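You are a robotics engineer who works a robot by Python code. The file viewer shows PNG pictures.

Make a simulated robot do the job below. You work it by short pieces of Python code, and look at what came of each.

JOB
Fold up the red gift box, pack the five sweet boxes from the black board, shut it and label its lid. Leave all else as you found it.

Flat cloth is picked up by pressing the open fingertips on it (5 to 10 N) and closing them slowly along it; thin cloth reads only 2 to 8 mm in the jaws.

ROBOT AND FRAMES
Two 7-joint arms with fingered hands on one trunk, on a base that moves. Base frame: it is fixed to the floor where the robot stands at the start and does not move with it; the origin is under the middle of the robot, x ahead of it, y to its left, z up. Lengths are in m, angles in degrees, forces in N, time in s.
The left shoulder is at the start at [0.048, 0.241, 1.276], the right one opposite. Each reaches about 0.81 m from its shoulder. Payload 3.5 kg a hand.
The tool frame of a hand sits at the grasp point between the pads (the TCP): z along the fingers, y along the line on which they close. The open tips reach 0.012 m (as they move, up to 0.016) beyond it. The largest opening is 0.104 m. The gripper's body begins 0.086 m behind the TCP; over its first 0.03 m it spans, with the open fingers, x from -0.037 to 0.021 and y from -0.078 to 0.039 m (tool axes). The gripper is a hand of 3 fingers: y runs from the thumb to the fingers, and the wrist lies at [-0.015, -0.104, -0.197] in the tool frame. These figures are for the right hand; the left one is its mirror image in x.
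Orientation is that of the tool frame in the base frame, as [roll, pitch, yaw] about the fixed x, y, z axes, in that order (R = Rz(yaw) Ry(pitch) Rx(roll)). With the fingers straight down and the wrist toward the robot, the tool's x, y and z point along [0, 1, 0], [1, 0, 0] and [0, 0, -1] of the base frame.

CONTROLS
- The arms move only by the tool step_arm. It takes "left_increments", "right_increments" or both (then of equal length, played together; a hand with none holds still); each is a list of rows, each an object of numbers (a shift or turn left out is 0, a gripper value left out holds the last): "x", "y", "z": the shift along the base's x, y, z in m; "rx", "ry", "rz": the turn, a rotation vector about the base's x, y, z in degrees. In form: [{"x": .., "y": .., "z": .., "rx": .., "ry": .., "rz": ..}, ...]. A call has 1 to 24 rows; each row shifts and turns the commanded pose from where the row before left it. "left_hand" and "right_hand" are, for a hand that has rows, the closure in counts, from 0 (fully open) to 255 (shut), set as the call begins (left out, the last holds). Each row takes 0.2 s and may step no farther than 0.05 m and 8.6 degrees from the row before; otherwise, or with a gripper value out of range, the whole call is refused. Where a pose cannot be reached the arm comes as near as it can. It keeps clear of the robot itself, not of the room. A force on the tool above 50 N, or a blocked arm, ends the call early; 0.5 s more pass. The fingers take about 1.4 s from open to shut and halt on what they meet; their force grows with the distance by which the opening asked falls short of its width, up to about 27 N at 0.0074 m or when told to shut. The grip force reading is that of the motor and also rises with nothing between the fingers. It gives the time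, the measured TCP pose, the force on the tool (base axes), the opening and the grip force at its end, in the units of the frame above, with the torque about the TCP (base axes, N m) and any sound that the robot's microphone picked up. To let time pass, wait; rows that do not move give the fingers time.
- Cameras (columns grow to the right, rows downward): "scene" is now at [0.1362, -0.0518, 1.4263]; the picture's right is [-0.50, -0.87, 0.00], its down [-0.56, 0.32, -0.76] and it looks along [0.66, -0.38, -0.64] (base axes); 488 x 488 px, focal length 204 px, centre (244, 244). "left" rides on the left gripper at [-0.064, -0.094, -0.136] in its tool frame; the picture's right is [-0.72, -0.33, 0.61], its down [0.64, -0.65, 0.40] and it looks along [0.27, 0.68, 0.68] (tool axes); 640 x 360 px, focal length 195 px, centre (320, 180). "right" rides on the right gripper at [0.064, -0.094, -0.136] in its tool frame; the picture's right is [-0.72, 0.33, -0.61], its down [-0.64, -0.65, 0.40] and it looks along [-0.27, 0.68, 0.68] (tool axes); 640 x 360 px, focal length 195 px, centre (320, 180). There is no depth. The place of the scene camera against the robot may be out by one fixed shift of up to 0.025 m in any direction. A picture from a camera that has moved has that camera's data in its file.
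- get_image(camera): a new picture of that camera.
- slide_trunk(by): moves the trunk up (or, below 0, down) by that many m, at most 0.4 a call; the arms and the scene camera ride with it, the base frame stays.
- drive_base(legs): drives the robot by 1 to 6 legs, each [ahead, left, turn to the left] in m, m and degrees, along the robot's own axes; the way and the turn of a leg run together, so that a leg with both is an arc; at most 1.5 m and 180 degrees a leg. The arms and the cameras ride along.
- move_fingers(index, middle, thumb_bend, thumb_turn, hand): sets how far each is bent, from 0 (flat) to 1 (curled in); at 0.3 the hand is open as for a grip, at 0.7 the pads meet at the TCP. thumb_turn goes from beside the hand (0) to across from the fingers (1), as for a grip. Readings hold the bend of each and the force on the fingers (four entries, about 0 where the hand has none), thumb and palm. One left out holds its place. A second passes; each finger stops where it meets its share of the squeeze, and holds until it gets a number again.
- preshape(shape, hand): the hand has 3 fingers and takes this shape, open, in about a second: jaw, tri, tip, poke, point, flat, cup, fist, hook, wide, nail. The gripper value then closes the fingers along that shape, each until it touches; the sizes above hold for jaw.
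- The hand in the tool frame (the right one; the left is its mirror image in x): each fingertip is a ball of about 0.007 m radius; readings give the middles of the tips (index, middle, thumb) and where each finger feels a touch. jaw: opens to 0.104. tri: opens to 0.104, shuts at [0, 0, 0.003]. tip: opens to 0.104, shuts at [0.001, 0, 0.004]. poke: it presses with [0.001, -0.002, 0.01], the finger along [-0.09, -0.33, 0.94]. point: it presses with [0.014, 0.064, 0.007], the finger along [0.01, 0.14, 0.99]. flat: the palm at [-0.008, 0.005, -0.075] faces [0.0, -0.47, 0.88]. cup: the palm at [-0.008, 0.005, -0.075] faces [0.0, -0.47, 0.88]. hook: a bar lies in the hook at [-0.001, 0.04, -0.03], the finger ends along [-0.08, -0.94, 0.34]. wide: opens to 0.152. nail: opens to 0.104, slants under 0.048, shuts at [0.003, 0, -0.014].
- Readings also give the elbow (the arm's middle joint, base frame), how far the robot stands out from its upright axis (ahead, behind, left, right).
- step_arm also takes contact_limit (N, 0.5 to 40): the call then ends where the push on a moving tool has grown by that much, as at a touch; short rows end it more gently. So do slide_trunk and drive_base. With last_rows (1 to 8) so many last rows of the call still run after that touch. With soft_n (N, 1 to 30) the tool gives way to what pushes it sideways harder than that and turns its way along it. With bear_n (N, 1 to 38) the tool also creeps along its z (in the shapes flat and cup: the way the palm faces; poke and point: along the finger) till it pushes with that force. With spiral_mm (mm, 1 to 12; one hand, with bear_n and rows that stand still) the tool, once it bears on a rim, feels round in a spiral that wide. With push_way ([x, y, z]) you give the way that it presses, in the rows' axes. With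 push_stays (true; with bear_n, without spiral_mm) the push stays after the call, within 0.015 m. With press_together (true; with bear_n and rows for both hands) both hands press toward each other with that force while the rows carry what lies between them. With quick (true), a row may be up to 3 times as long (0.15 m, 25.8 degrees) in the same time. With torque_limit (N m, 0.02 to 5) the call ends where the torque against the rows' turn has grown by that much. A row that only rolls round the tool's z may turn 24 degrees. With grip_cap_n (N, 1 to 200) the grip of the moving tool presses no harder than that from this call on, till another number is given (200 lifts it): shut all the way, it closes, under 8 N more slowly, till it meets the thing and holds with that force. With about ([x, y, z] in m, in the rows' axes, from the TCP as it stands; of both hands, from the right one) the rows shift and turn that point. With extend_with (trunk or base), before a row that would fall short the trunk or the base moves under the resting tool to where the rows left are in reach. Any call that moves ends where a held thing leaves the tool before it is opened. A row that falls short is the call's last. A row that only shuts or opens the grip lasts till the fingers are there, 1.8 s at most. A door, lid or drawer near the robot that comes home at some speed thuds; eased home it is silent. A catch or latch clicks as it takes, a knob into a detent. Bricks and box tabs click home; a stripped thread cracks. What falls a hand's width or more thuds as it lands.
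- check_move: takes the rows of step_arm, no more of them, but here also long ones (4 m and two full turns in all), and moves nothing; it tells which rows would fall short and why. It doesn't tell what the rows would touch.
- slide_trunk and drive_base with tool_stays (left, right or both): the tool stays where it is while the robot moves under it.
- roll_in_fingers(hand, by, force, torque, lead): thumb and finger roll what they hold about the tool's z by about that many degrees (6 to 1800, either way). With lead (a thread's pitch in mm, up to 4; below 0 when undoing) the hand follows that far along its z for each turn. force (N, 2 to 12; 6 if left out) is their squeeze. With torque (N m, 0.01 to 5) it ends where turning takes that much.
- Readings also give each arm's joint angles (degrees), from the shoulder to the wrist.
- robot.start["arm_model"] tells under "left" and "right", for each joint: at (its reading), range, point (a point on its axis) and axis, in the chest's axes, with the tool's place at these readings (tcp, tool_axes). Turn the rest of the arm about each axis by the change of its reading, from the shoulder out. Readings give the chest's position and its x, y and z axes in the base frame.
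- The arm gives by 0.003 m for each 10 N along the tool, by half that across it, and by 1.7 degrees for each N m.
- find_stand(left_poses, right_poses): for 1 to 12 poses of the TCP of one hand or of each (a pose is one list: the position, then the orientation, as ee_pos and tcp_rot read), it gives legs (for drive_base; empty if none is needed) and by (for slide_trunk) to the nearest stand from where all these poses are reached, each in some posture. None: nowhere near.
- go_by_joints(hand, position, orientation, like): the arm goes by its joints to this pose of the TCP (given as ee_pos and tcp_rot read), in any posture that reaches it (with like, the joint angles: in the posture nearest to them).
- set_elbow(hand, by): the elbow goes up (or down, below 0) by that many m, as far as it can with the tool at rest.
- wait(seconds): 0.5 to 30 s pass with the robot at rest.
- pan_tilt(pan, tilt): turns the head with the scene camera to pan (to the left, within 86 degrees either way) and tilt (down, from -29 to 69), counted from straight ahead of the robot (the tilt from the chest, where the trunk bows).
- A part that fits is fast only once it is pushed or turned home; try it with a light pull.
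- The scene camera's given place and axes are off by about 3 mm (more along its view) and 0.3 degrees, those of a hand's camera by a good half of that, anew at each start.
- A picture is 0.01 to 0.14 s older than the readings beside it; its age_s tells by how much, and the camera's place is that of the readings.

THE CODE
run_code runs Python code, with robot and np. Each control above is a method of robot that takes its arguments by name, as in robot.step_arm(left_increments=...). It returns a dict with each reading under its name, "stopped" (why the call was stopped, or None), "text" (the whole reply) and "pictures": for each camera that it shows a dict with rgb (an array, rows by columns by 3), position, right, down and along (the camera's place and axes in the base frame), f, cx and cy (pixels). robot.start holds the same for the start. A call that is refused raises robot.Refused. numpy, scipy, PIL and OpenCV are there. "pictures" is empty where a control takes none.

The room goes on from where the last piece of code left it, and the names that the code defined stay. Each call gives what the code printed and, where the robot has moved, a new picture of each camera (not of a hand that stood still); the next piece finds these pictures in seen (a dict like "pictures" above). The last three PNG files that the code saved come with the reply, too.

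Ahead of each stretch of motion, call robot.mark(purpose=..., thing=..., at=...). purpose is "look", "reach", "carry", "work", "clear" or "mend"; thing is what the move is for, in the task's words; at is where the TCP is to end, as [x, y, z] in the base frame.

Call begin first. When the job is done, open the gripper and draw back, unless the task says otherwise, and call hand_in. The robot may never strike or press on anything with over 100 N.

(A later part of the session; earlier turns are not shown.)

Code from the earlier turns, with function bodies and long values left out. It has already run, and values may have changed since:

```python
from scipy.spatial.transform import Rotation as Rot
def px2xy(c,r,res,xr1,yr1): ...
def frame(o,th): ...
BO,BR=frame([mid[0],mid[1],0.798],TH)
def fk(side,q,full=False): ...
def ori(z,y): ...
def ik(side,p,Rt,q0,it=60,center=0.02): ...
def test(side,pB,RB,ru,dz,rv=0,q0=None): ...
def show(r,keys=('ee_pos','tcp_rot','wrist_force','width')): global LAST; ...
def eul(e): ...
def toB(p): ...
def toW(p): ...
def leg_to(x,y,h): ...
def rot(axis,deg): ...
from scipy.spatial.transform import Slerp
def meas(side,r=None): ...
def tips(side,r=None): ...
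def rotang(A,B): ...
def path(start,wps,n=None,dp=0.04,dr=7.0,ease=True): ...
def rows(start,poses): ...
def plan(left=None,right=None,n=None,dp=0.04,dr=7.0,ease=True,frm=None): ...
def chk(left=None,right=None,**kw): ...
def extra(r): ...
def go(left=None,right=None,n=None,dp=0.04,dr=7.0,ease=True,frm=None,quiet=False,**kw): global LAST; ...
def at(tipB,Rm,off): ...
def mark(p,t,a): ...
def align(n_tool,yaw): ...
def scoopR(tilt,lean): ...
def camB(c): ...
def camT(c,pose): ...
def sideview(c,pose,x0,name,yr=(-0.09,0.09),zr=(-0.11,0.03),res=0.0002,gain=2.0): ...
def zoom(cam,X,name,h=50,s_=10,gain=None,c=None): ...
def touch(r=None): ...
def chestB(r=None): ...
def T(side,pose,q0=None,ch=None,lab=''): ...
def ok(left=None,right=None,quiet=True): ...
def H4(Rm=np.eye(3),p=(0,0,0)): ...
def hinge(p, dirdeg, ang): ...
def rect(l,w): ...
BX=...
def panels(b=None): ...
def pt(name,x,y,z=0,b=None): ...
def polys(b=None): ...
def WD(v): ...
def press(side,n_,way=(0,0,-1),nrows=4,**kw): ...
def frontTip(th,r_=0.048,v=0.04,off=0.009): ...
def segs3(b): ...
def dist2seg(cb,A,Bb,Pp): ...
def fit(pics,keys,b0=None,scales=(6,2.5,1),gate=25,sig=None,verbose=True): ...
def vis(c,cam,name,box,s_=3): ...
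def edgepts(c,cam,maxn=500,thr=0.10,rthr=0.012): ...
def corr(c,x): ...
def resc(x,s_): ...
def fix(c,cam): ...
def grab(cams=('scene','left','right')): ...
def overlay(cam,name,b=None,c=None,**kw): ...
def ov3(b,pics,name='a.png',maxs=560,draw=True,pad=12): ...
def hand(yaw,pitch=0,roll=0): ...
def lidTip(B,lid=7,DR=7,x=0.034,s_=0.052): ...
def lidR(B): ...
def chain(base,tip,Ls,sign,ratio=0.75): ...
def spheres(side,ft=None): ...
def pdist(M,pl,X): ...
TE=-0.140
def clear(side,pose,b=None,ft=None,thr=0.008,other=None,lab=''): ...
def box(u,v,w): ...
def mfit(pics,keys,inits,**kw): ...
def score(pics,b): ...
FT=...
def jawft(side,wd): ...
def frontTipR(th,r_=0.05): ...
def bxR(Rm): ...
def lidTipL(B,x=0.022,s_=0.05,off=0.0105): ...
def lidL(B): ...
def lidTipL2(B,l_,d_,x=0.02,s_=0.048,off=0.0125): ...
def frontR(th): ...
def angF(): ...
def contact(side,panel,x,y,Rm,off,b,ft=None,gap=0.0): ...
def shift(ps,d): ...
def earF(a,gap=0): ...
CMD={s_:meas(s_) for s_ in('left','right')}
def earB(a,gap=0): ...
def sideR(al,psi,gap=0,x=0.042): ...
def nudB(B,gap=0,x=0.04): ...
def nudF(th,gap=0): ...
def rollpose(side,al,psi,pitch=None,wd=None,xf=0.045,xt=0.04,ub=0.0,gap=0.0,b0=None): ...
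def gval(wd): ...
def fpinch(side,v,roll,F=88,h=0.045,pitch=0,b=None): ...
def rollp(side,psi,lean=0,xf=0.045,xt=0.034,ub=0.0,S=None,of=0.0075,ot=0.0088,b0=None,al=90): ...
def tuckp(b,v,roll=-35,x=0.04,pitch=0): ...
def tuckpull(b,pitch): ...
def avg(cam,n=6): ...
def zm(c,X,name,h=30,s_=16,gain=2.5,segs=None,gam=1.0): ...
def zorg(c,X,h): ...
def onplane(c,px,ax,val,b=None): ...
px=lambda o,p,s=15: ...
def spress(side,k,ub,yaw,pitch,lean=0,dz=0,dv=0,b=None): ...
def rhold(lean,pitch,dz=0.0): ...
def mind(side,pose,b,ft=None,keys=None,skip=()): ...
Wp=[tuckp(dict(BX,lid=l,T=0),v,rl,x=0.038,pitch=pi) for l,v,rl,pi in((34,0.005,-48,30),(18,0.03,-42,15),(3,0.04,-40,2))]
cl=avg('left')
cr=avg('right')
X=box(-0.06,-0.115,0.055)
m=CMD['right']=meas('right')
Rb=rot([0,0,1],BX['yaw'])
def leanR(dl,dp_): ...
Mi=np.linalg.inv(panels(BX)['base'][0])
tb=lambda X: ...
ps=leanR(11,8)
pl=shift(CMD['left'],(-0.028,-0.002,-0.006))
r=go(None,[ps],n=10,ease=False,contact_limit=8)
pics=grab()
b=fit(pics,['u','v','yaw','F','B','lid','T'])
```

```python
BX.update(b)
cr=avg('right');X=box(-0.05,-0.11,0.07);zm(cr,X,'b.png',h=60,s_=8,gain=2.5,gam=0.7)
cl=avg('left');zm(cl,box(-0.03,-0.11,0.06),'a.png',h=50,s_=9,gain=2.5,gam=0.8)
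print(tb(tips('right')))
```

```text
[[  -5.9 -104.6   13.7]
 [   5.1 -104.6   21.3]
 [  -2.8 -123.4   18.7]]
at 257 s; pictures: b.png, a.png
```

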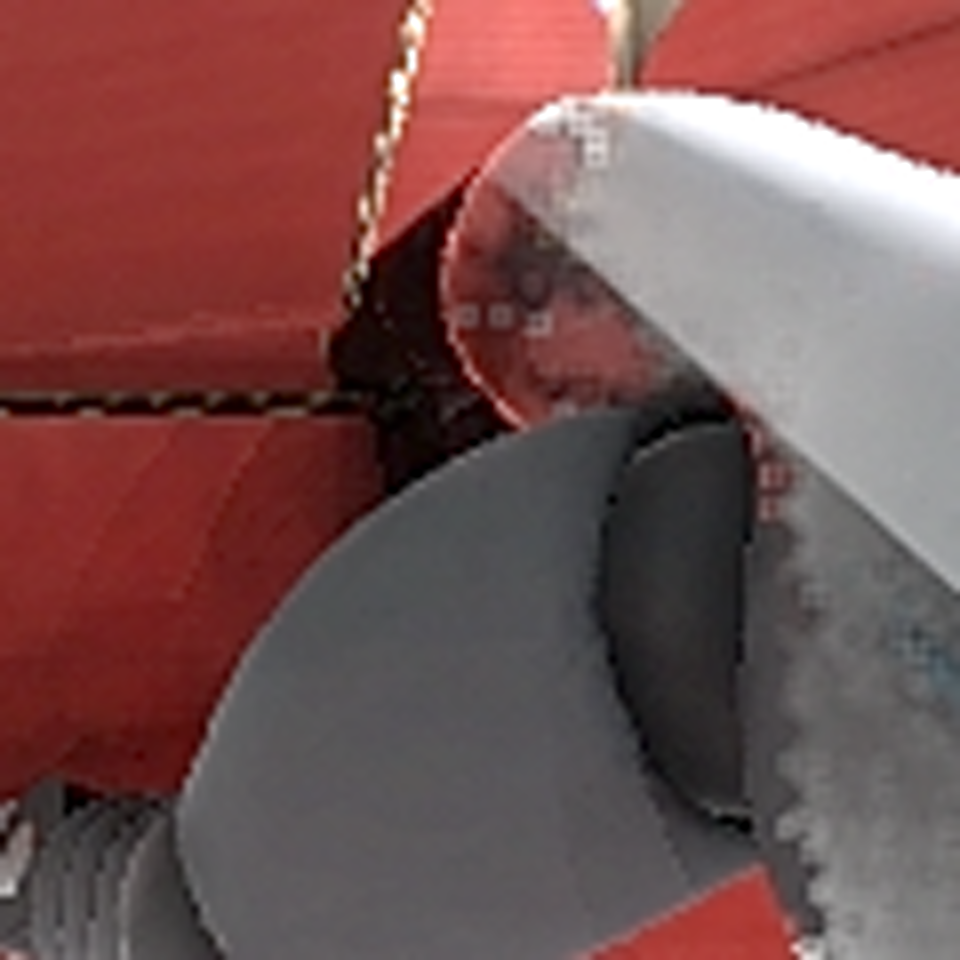

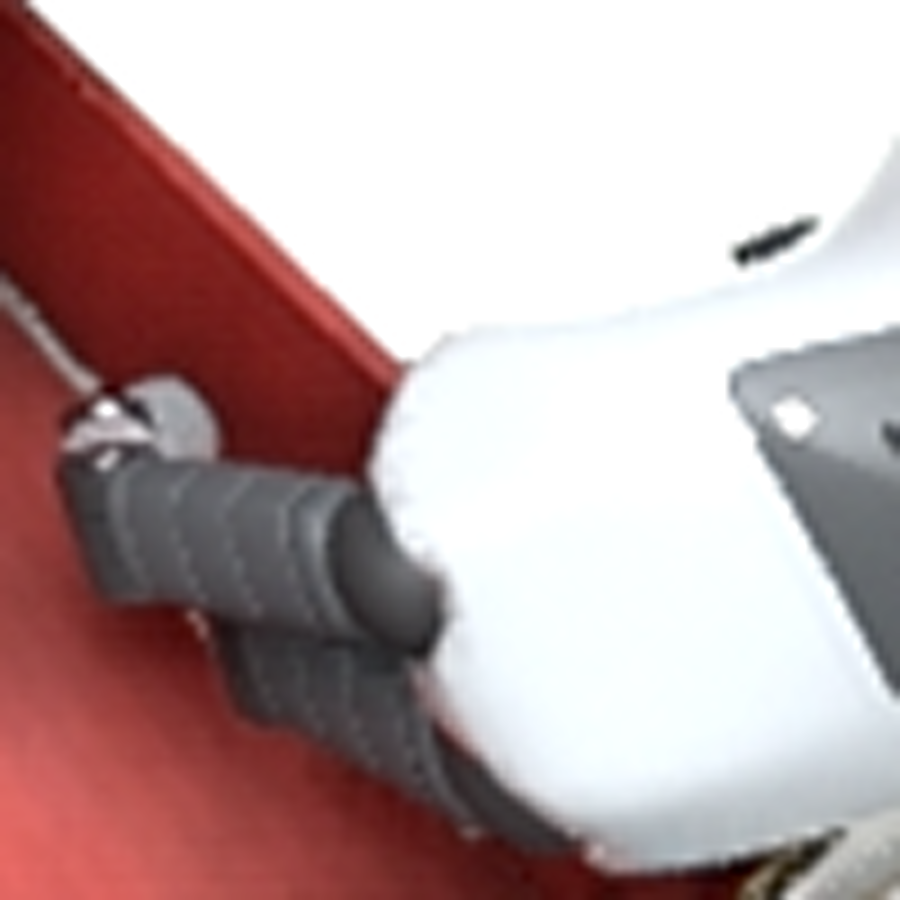

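```python
m=meas('right');CMD['right']=m
ps=leanR(2,10)
r=go(None,[ps],n=8,ease=False,contact_limit=6);touch(r)
cr=avg('right');X=box(-0.05,-0.11,0.07);zm(cr,X,'b.png',h=60,s_=8,gain=3.5,gam=0.6)
cl=avg('left');zm(cl,box(-0.03,-0.11,0.06),'a.png',h=50,s_=9,gain=2.5,gam=0.8)
print(tb(tips('right')))
```

```text
>> right joints allow a turn about the tool's z of: [50.0, -230.0]
  >> stops so far: 1, the hardest at 79 N
right err mm [-0.1  0.4  1.4] deg 0.5
t 259.5 stopped: None
L B [-0.0406  0.1266  0.2335] z [ 0.17 -0.67 -0.72] y [ 0.97 -0.03  0.26] F [-0.3 -0.2 -0.2] w 0.0435 ff [0.1, 0.0, 0.0, 0.0, 0.0, 0.0] q [  8.  29. -10. 128.  43. -57.  37.]
R B [-0.0701 -0.0143  0.0218] z [ 0.59  0.14 -0.79] y [0.04 0.98 0.2 ] F [-0.7 -1.5  4. ] w 0.0105 ff [10.2, 11.9, 0.0, 0.0, 23.7, 0.0] q [ 23.  29. -61.  99.  28. -24. -38.]
['right_touch: [[0.0047, 0.0028, 0.0009], [-0.0123, 0.0073, 0.0017], [-0.0028, -0.0052, 0.0021]]']
[[  -9.9 -104.1   15.3]
 [   5.1 -103.6   24.5]
 [  -3.  -121.5   17.7]]
at 259 s; pictures: scene, right, b.png, a.png
```

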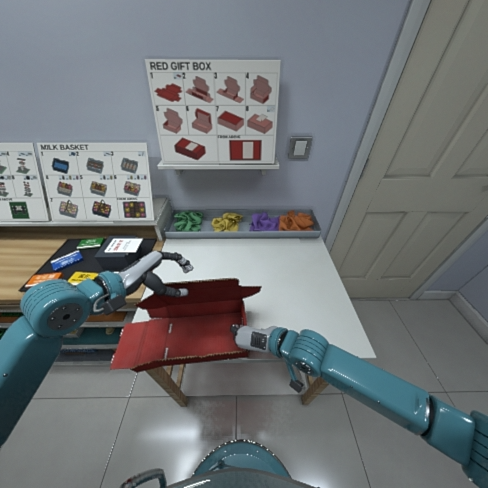

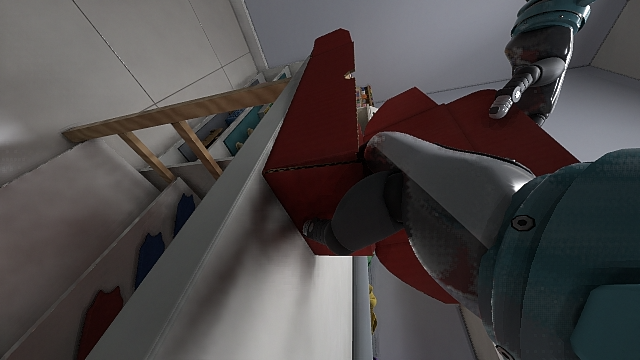

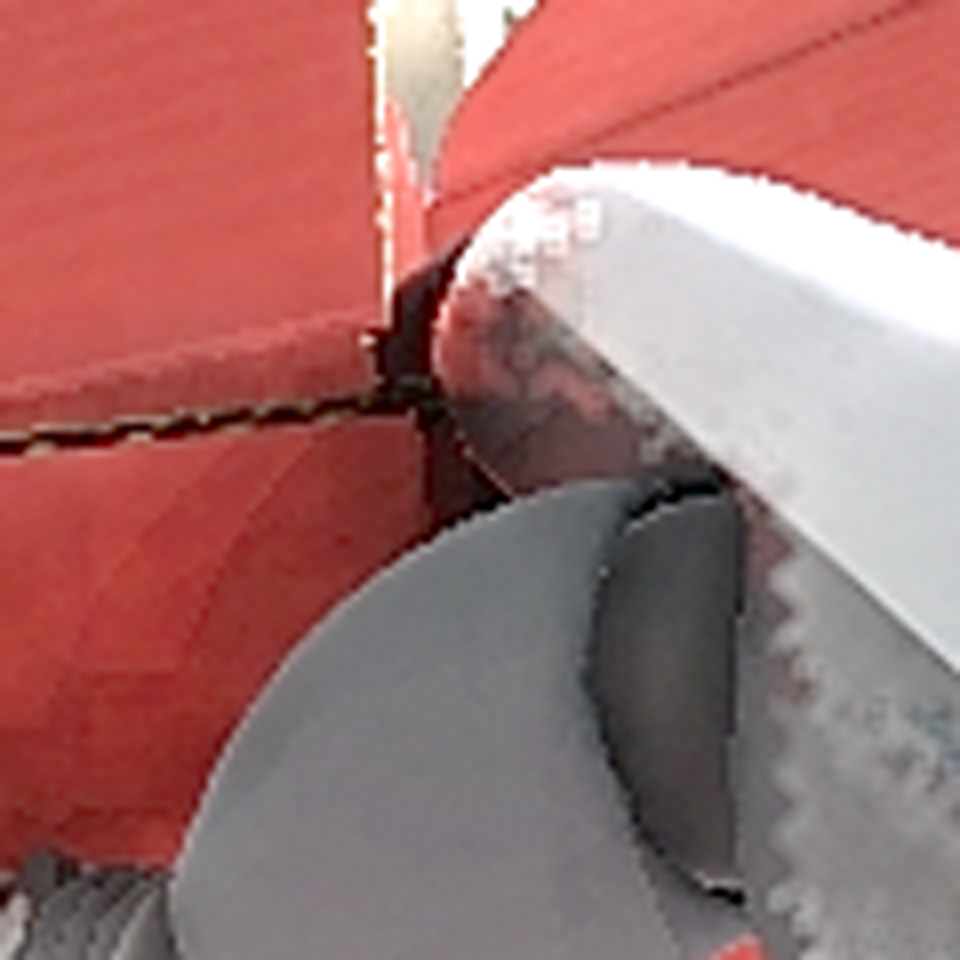

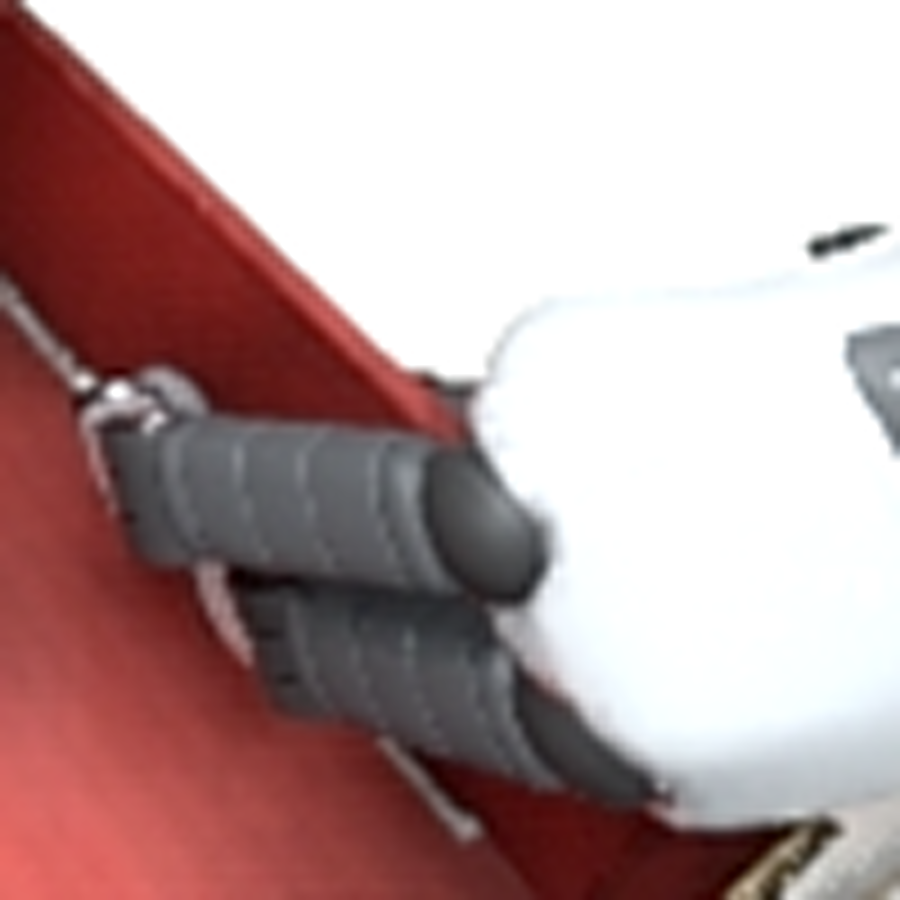

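```python
r=robot.step_arm(right_increments=[{'x':0}]*6,bear_n=26,push_way=WD((0,0,-1)),grip_cap_n=12);extra(r);show(r);touch(r);CMD['right']=meas('right')
cr=avg('right');X=box(-0.05,-0.11,0.07);zm(cr,X,'b.png',h=60,s_=8,gain=3.5,gam=0.6)
cl=avg('left');zm(cl,box(0.0,-0.11,0.04),'a.png',h=50,s_=9,gain=2.5,gam=0.8)
print(tb(tips('right')),r['right_wrist_torque'])
```

```text
>> right joints allow a turn about the tool's z of: [50.0, -230.0]
  >> stops so far: 1, the hardest at 79 N
t 260.8 stopped: None
L B [-0.0414  0.1262  0.2337] z [ 0.17 -0.67 -0.72] y [ 0.97 -0.03  0.26] F [ 0.   0.1 -0.2] w 0.0435 ff [0.1, 0.0, 0.0, 0.0, 0.0, 0.0] q [  8.  29. -10. 128.  43. -57.  37.]
R B [-0.0681 -0.0141  0.0168] z [ 0.6   0.15 -0.78] y [0.04 0.98 0.22] F [-2.5 -4.6 25.3] w 0.0114 ff [19.8, 2.6, 0.1, 0.1, 12.2, 0.7] q [ 23.  29. -61.  97.  28. -21. -39.]
['right_touch: [[0.0072, 0.0056, 0.0062], [-0.012, 0.0067, 0.003], [-0.0035, -0.0063, 0.002]]']
[[  -6.5 -104.    10.7]
 [   8.1 -103.3   20.1]
 [  -1.2 -123.8   11.1]] [0.05, 0.1, -0.03]
at 261 s; pictures: scene, right, b.png, a.png
```

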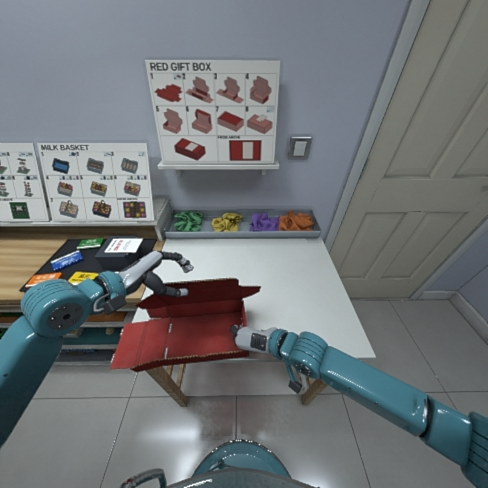

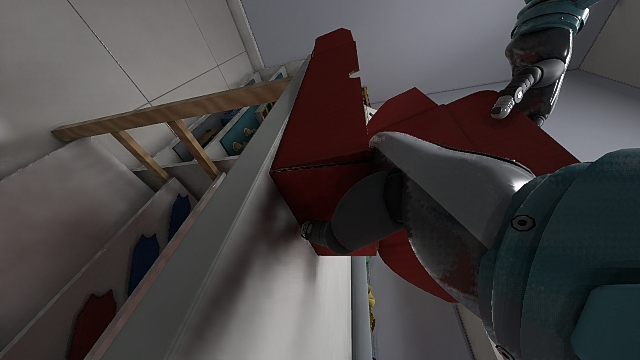

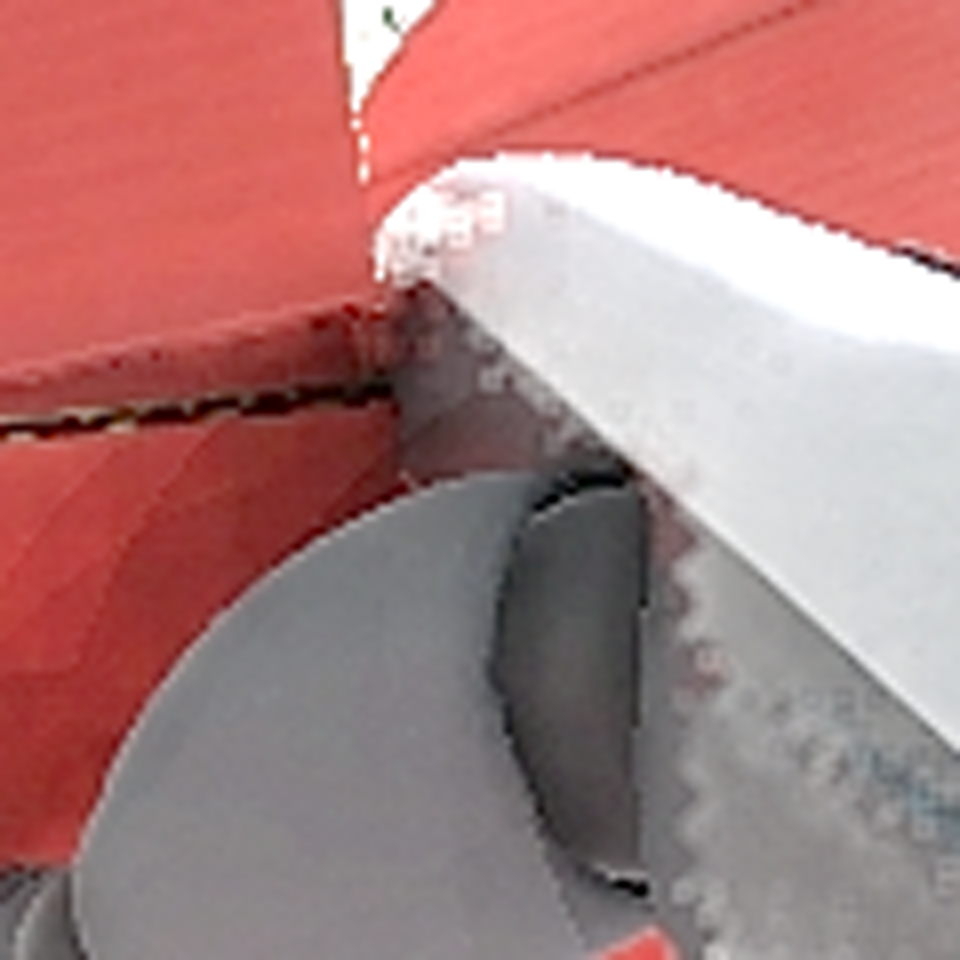

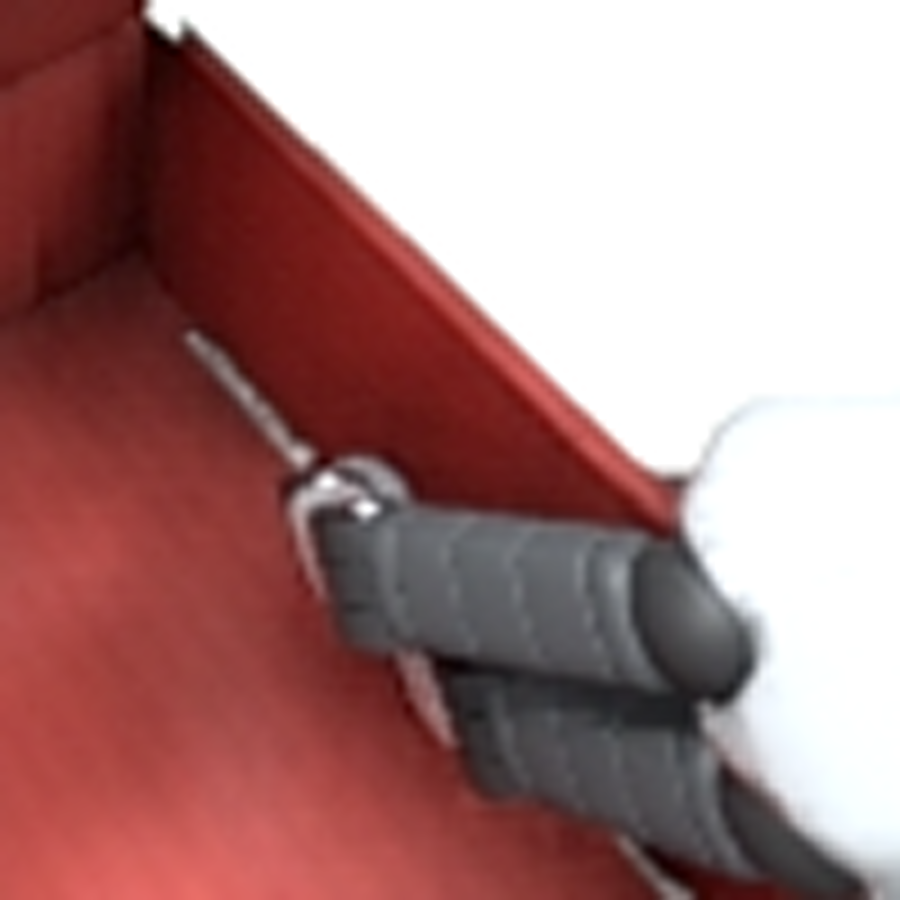

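```python
rv2=BR@Rb@np.array([0.4,-1.2,0])
r=robot.step_arm(right_increments=[{'rx':rv2[0],'ry':rv2[1],'rz':rv2[2]}]*5+[{'x':0}]*2,bear_n=28,push_way=WD((0,0,-1)));extra(r);show(r);touch(r);CMD['right']=meas('right')
cr=avg('right');X=box(-0.05,-0.11,0.07);zm(cr,X,'b.png',h=60,s_=8,gain=3.0,gam=0.7)
cl=avg('left');zm(cl,box(0.0,-0.11,0.04),'a.png',h=50,s_=9,gain=2.5,gam=0.8)
print(tb(tips('right')),r['right_wrist_torque'])
```

```text
>> right joints allow a turn about the tool's z of: [50.0, -230.0]
  >> stops so far: 1, the hardest at 79 N
t 262.4 stopped: None
L B [-0.0416  0.1267  0.2339] z [ 0.17 -0.67 -0.72] y [ 0.97 -0.03  0.26] F [-0.7 -0.6 -1. ] w 0.0435 ff [0.0, 0.0, 0.0, 0.0, 0.0, 0.0] q [  8.  29. -10. 128.  43. -57.  37.]
R B [-0.0692 -0.0121  0.0148] z [ 0.67  0.18 -0.72] y [0.02 0.97 0.26] F [-3.9 -2.  27.7] w 0.011 ff [17.5, 2.2, 0.1, 0.0, 11.0, 13.0] q [ 19.  28. -59.  96.  23. -15. -41.]
['right_touch: [[0.0065, 0.0051, 0.0074], [-0.0125, 0.0067, 0.0037], [-0.0034, -0.006, 0.0013]]']
[[  -7.2 -101.9    8.8]
 [   7.1 -101.1   18.2]
 [  -1.1 -121.9   10.3]] [-0.26, 0.38, -0.22]
at 262 s; pictures: scene, right, b.png, a.png
```

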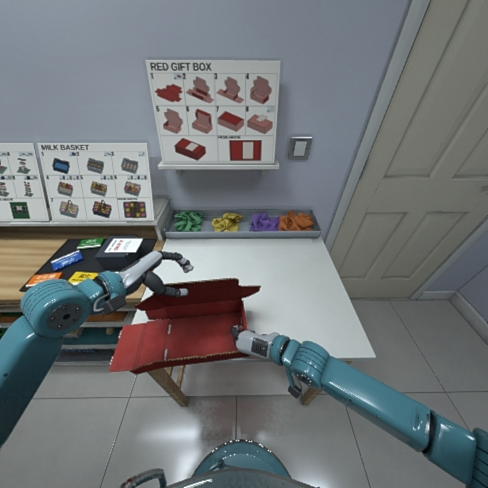

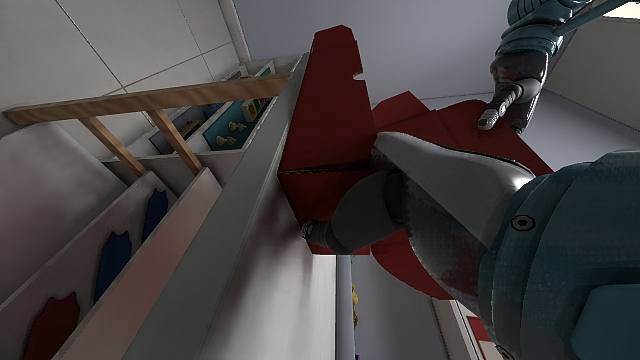

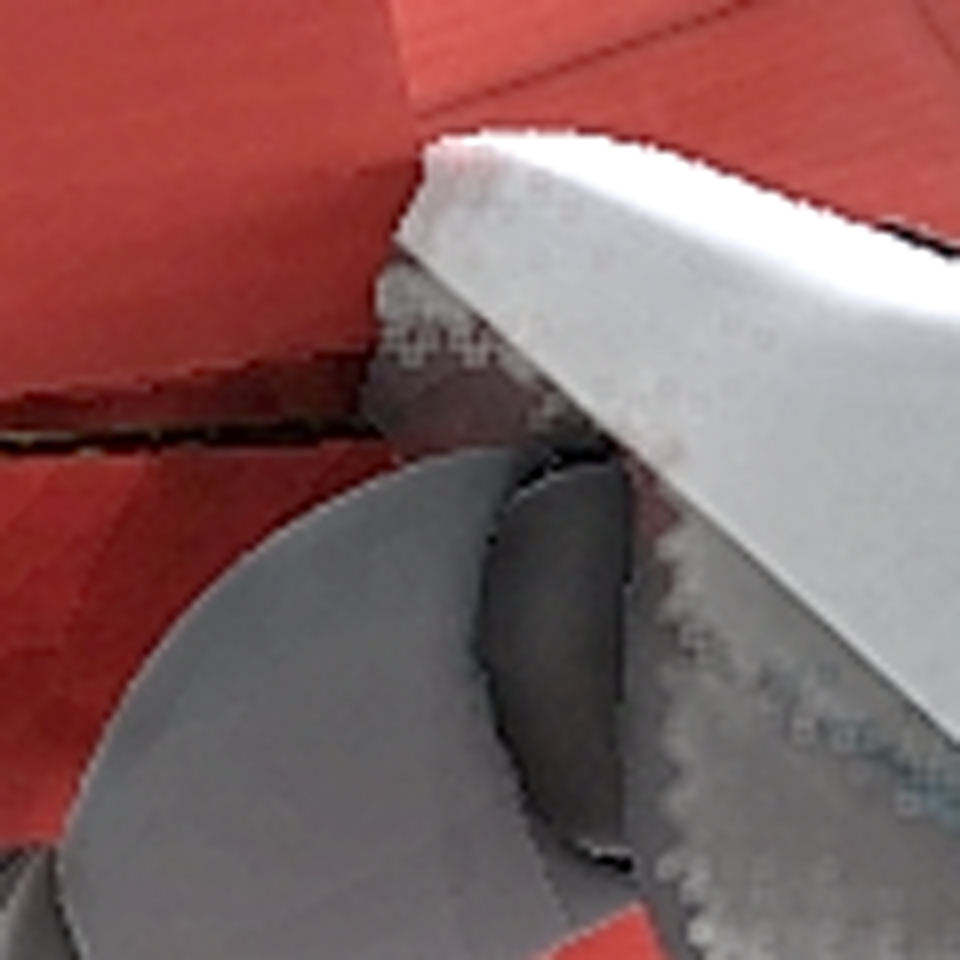

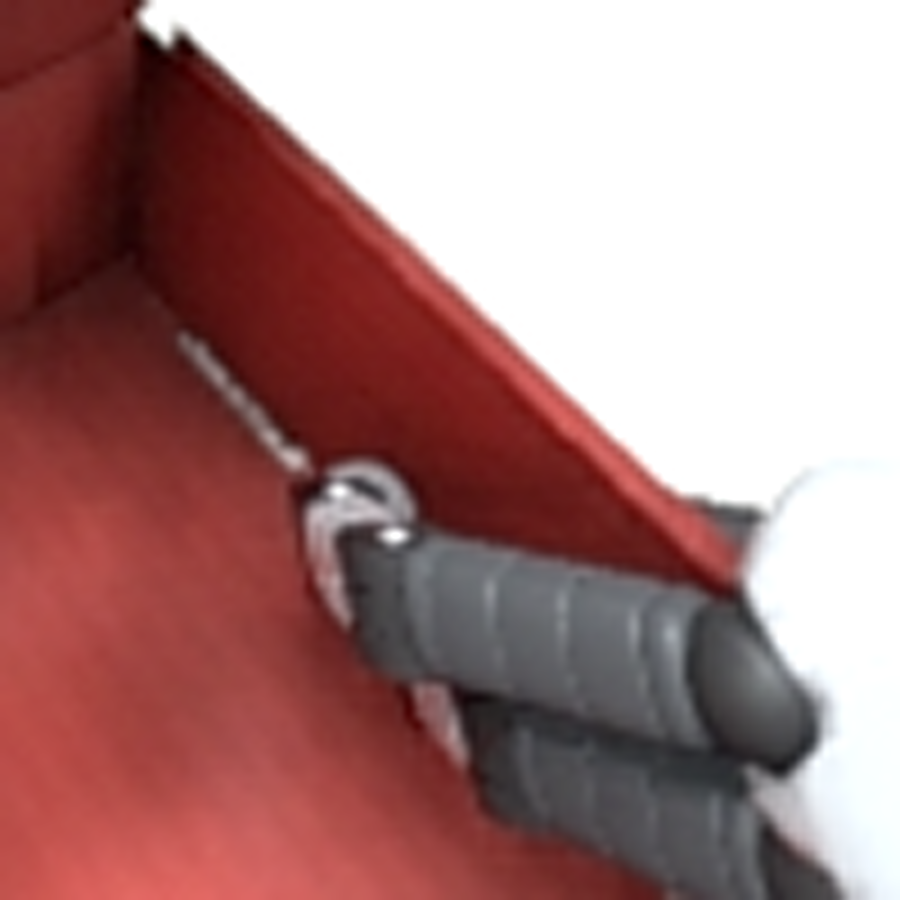

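```python
rv2=BR@Rb@np.array([0.0,-1.0,0])
r=robot.step_arm(right_increments=[{'rx':rv2[0],'ry':rv2[1],'rz':rv2[2]}]*4+[{'x':0}]*2,bear_n=32,push_way=WD((0,0,-1)));extra(r);show(r);touch(r);CMD['right']=meas('right')
cl=avg('left');zm(cl,box(0.03,-0.11,0.04),'a.png',h=36,s_=13,gain=2.5,gam=0.8)
print(tb(tips('right')),r['right_wrist_torque'])
```

```text
>> right joints allow a turn about the tool's z of: [60.0, -230.0]
  >> stops so far: 1, the hardest at 79 N
t 263.8 stopped: None
L B [-0.0411  0.1266  0.2337] z [ 0.17 -0.67 -0.72] y [ 0.97 -0.03  0.26] F [ 0.3 -0.2 -0.1] w 0.0435 ff [0.0, 0.0, 0.0, 0.1, 0.1, 0.0] q [  8.  29. -10. 128.  43. -57.  37.]
R B [-0.069  -0.0102  0.0155] z [ 0.69  0.19 -0.7 ] y [0.01 0.96 0.27] F [ 1.7 -2.4 32.2] w 0.011 ff [10.6, 3.7, 0.1, 0.0, 10.1, 25.9] q [ 18.  28. -58.  95.  22. -12. -42.]
['right_touch: [[0.0072, 0.0046, 0.0056], [-0.012, 0.0071, 0.003], [-0.0022, -0.0051, 0.0018]]']
[[  -6.7 -100.     9.5]
 [   7.3  -99.3   19.4]
 [  -1.  -118.8   10.2]] [-0.29, 1.83, -0.08]
at 264 s; pictures: scene, a.png
```

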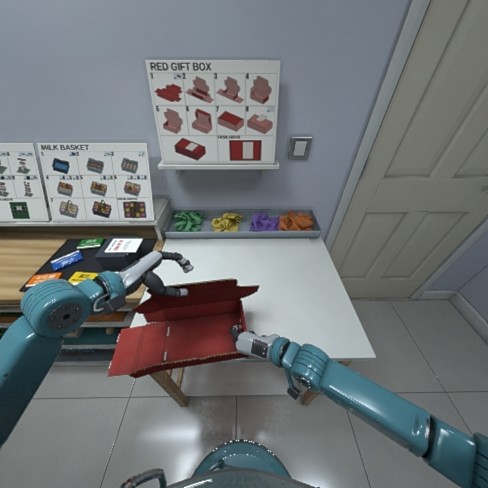

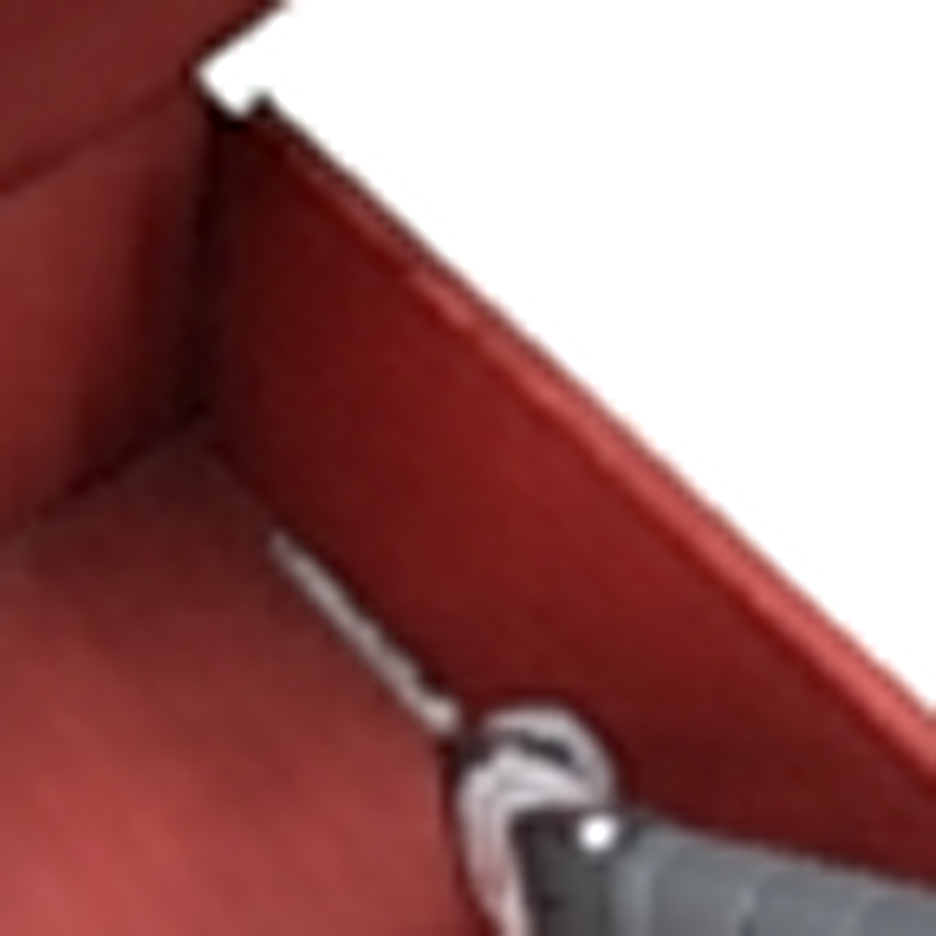

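```python
cr=avg('right');pics=grab()
b=mfit(pics,['u','v','yaw','pitch','F','B','lid','T'],[dict(yaw=9,u=-0.085,v=0.1),dict(yaw=10,u=-0.09,v=0.102,pitch=-2)]);ov3(b,pics,'a.png')
zm(cr,pt('base',0.06,-0.118,0.066,b),'b.png',h=30,s_=16,gain=2.2,gam=0.7)
zm(cr,pt('base',-0.06,-0.118,0.04,b),'c.png',h=80,s_=6,gain=2.5,gam=0.7)
Mi=np.linalg.inv(panels(b)['base'][0]);print(tb(tips('right')))
Rm=panels(b)['base'][0][:3,:3];print(Rm.T@BR.T@np.array(r['right_wrist_torque']),Rm.T@BR.T@np.array(r['right_mean force']),tb(meas('right')[0]))
```

```text
{'u': -0.0797, 'v': 0.1012, 'yaw': 8.3, 'pitch': -1.1, 'F': 85.6, 'B': 83.6, 'lid': 24.9, 'T': 1.9} [1269, 2145, 1146]
{'u': -0.0797, 'v': 0.101, 'yaw': 8.3, 'pitch': -2.1, 'F': 86.8, 'B': 83.3, 'lid': 24.2, 'T': 2.1} [1279, 2091, 1390]
[[  -6.7 -103.3    9.8]
 [   7.7 -103.4   19.1]
 [  -1.8 -122.4   10.3]]
[ 0.1658  1.8451 -0.0862] [ 2.3496 -2.5335 33.0856] [  -5.  -111.6   12. ]
at 264 s; pictures: a.png, b.png, c.png
```

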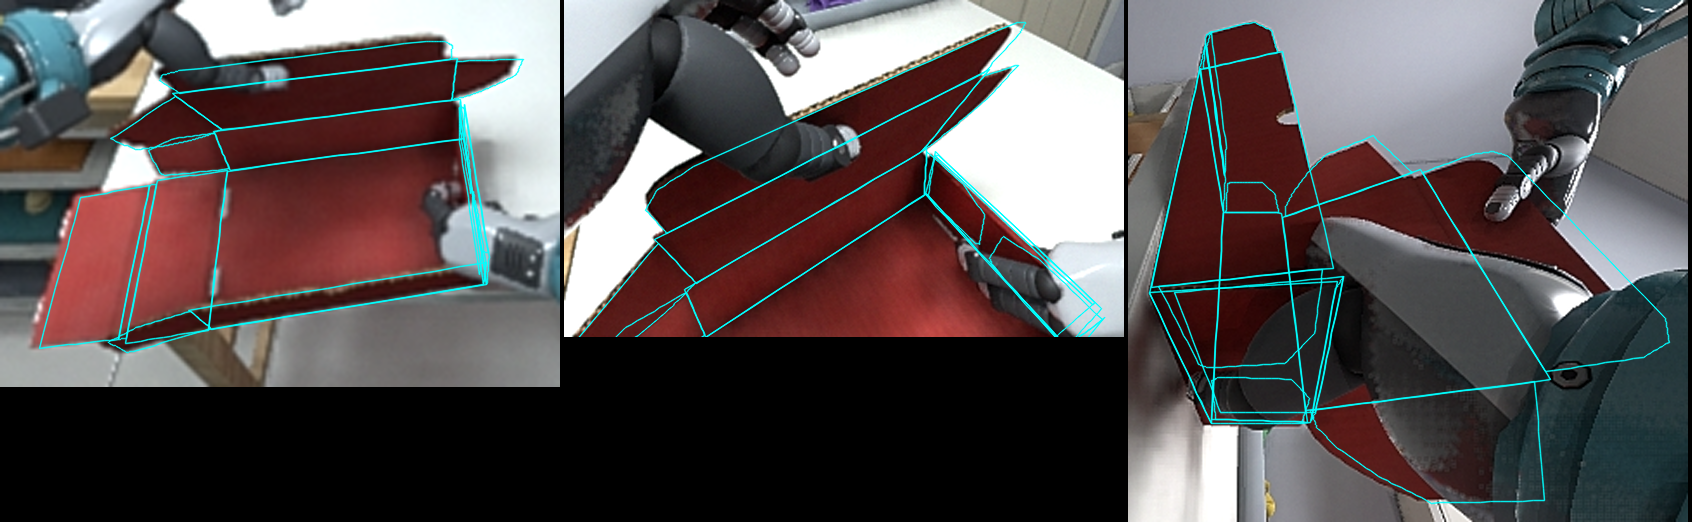

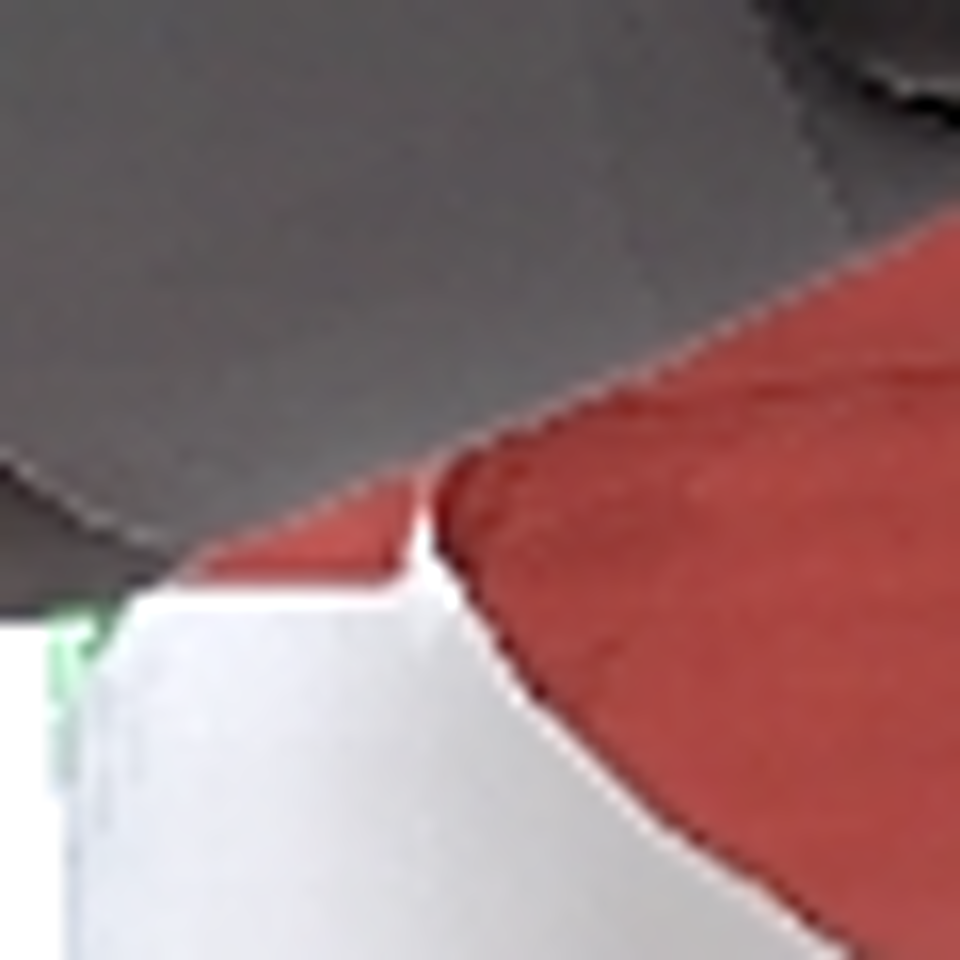

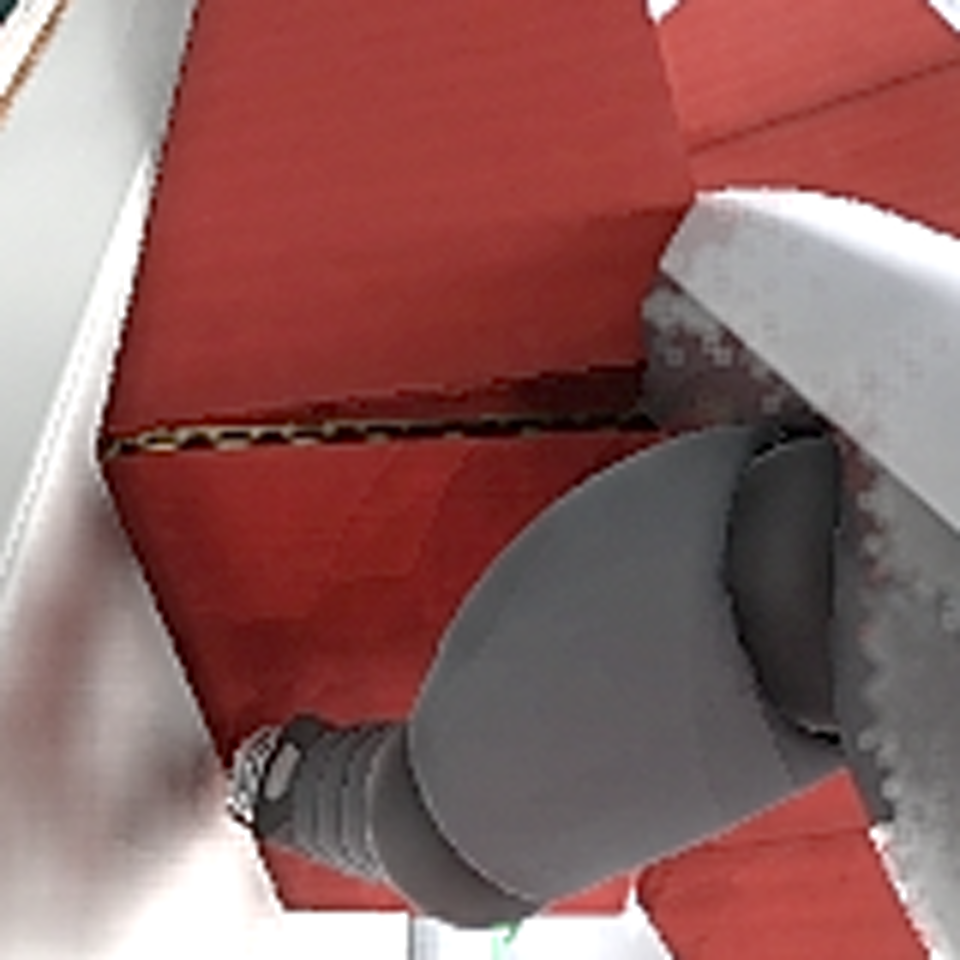

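```python
BX.update(b);BX.update(pitch=0,B=84,lid=24.5,SR=62,IR=118)
def sweep(side,start,wps,b=None,ft=None,other=None,skip=(),dp=0.012,dr=5,verbose=True):
    b=BX if b is None else b;res={}
    nm,Pp,rs=spheres(side,ft);PN=panels(b)
    if other is not None:
        n2,P2,r2=spheres('left' if side=='right' else 'right',other[1]);X2=other[0][0]+P2@other[0][1].T
    W=path(start,wps,dp=dp,dr=dr,ease=False)
    for j,w in enumerate(W):
        X=w[0]+Pp@w[1].T;c=[]
        for k,(M,pl) in PN.items():
            if k in skip: continue
            d=pdist(M,pl,X)-rs-0.0015;i=d.argmin();c.append((k,d[i],nm[i]))
        dt=np.sqrt(np.maximum(TE-X[:,0],0)**2+np.maximum(X[:,2]-0.002,np.maximum(-0.02-X[:,2],0))**2+np.maximum(np.maximum(X[:,1]-0.35,-0.38-X[:,1]),0)**2)-rs
        if 'table' not in skip: c.append(('table',dt.min(),nm[dt.argmin()]))
        if other is not None:
            D=np.linalg.norm(X[:,None]-X2[None],axis=2)-rs[:,None]-r2[None];i,k=np.unravel_index(D.argmin(),D.shape);c.append(('other',D.min(),nm[i]+'/'+n2[k]))
        for k,d,n_ in c:
            if k not in res or d<res[k][0]: res[k]=(d,n_,j)
    out=sorted([(round(v[0]*1000),k,v[1],f'{v[2]+1}/{len(W)}') for k,v in res.items()])
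    if verbose: print(out[:6])
    return out[0][0]
m=meas('right');Rb=rot([0,0,1],BX['yaw']);RH=leanR(-7,0)
p0=CMD['left']=meas('left')
for ub,yaw,ln in((0.012,-78,12),(0.02,-75,15),(0.015,-85,20),(0.01,-70,10)):
    PS=spress('left','R',ub,yaw,38,ln,dv=-0.001);T('left',PS,lab=str((ub,yaw,ln)))
    sweep('left',shift(PS,(0,0,0.02)),[PS],ft=FT['shutL'],other=(RH,None),skip=('SR','IR','OR','BR','FR'))
```

```text
(0.012, -78, 12) [ 55.  35. -96.  91.  54.  14. -12.] e 0.0 0.0 margin 51 elbow [-0.24  0.39  0.31] wrist [-0.14  0.17  0.17]
[(2, 'T', 'wrist', '1/2'), (3, 'lid', 'wrist', '1/2'), (10, 'DL', 'wrist', '1/2'), (13, 'other', 'thumb1/middle0', '2/2'), (22, 'DR', 'middle0', '1/2'), (27, 'F', 'cam', '2/2')]
(0.02, -75, 15) [ 48.  35. -88.  91.  53.  11. -18.] e 0.0 0.0 margin 53 elbow [-0.26  0.39  0.29] wrist [-0.15  0.17  0.16]
[(11, 'T', 'wrist', '1/2'), (11, 'lid', 'wrist', '1/2'), (16, 'other', 'thumb1/middle0', '2/2'), (17, 'DL', 'wrist', '1/2'), (20, 'DR', 'middle0', '1/2'), (21, 'F', 'cam', '2/2')]
(0.015, -85, 20) [  60.   34. -102.   89.   41.   18.   -6.] e 0.0 0.0 margin 45 elbow [-0.23  0.38  0.32] wrist [-0.13  0.17  0.17]
[(-9, 'T', 'wrist', '1/2'), (-8, 'lid', 'wrist', '1/2'), (-1, 'DL', 'wrist', '1/2'), (14, 'F', 'cam', '2/2'), (14, 'other', 'thumb1/middle0', '2/2'), (32, 'DR', 'middle2', '1/2')]
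(0.01, -70, 10) [ 36.  34. -73.  95.  54.   3. -22.] e 0.0 0.0 margin 49 elbow [-0.3   0.39  0.26] wrist [-0.16  0.16  0.17]
[(8, 'other', 'thumb1/middle0', '2/2'), (21, 'T', 'middle0', '1/2'), (21, 'lid', 'middle0', '1/2'), (22, 'DR', 'middle0', '1/2'), (35, 'DL', 'wrist', '1/2'), (35, 'F', 'wrist', '2/2')]
at 264 s; pictures: none, as the robot has not moved
```

```python
PS=spress('left','R',0.018,-71,38,12,dv=-0.001)
sl=Slerp([0,1],Rot.from_matrix([p0[1],PS[1]]))
w1=(p0[0]+[-0.015,0.022,0.062],p0[1])
w2=(np.array([-0.125,0.13,0.26]),sl(0.3).as_matrix())
w3=(np.array([-0.115,0.065,0.155]),sl(0.85).as_matrix())
pre=shift(PS,(-0.008,0.012,0.022))
c1=sweep('left',p0,[w1],other=(RH,None));c2=sweep('left',w1,[w2],other=(RH,None));c3=sweep('left',w2,[w3,pre],ft=jawft('left',0.015),other=(RH,None))
print(ok([w1,w2,w3,pre,PS]))
rv2=BR@Rb@np.array([0.0,1.5,0])
r=robot.step_arm(right_increments=[{'rx':rv2[0],'ry':rv2[1],'rz':rv2[2]}]*5,bear_n=8,push_way=WD((0,0,-1)));extra(r);show(r);CMD['right']=meas('right')
if c1>=0:
    mark('clear','lid of the red gift box',w1[0])
    r=go([w1],None,dp=0.025);touch(r)
pics=grab();b=fit(pics,['u','v','yaw','F','B','lid','T']);ov3(b,pics,'a.png')
```

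```text
[(-4, 'T', 'thumbtip', '3/6'), (33, 'lid', 'thumbtip', '1/6'), (81, 'DL', 'thumb1', '1/6'), (128, 'DR', 'indextip', '1/6'), (163, 'B', 'middletip', '1/6'), (167, 'other', 'thumbtip/middle0', '1/6')]
[(11, 'T', 'middletip', '5/7'), (70, 'lid', 'middletip', '5/7'), (104, 'DL', 'middletip', '4/7'), (151, 'DR', 'indextip', '7/7'), (165, 'F', 'thumbtip', '7/7'), (180, 'other', 'thumbtip/middle0', '7/7')]
[(17, 'IR', 'thumbtip', '20/20'), (17, 'SR', 'thumbtip', '20/20'), (19, 'DR', 'middle1', '20/20'), (19, 'T', 'middle0', '20/20'), (19, 'lid', 'middle0', '20/20'), (19, 'other', 'thumbtip/middle0', '17/20')]
True
  >> right joints allow a turn about the tool's z of: [50.0, -230.0]
  >> stops so far: 1, the hardest at 79 N
t 265.1 stopped: None
L B [-0.0404  0.1267  0.2335] z [ 0.17 -0.67 -0.72] y [ 0.97 -0.03  0.26] F [-1.2 -0.5  0. ] w 0.0435 ff [0.0, 0.0, 0.0, 0.1, 0.2, 0.0] q [  8.  29. -10. 128.  43. -57.  37.]
R B [-0.0688 -0.0121  0.0168] z [ 0.63  0.17 -0.75] y [0.03 0.97 0.24] F [-1.   0.8  9.5] w 0.0089 ff [10.9, 5.5, 0.0, 0.0, 9.4, 1.5] q [ 21.  29. -60.  97.  26. -18. -40.]
{'u': -0.0809, 'v': 0.1007, 'yaw': 8.5, 'F': 85.3, 'B': 84.6, 'lid': 24.7, 'T': 1.5} inl [0.68, 0.62, 0.22] cost 1158.9
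at 265 s; pictures: scene, right, a.png
```

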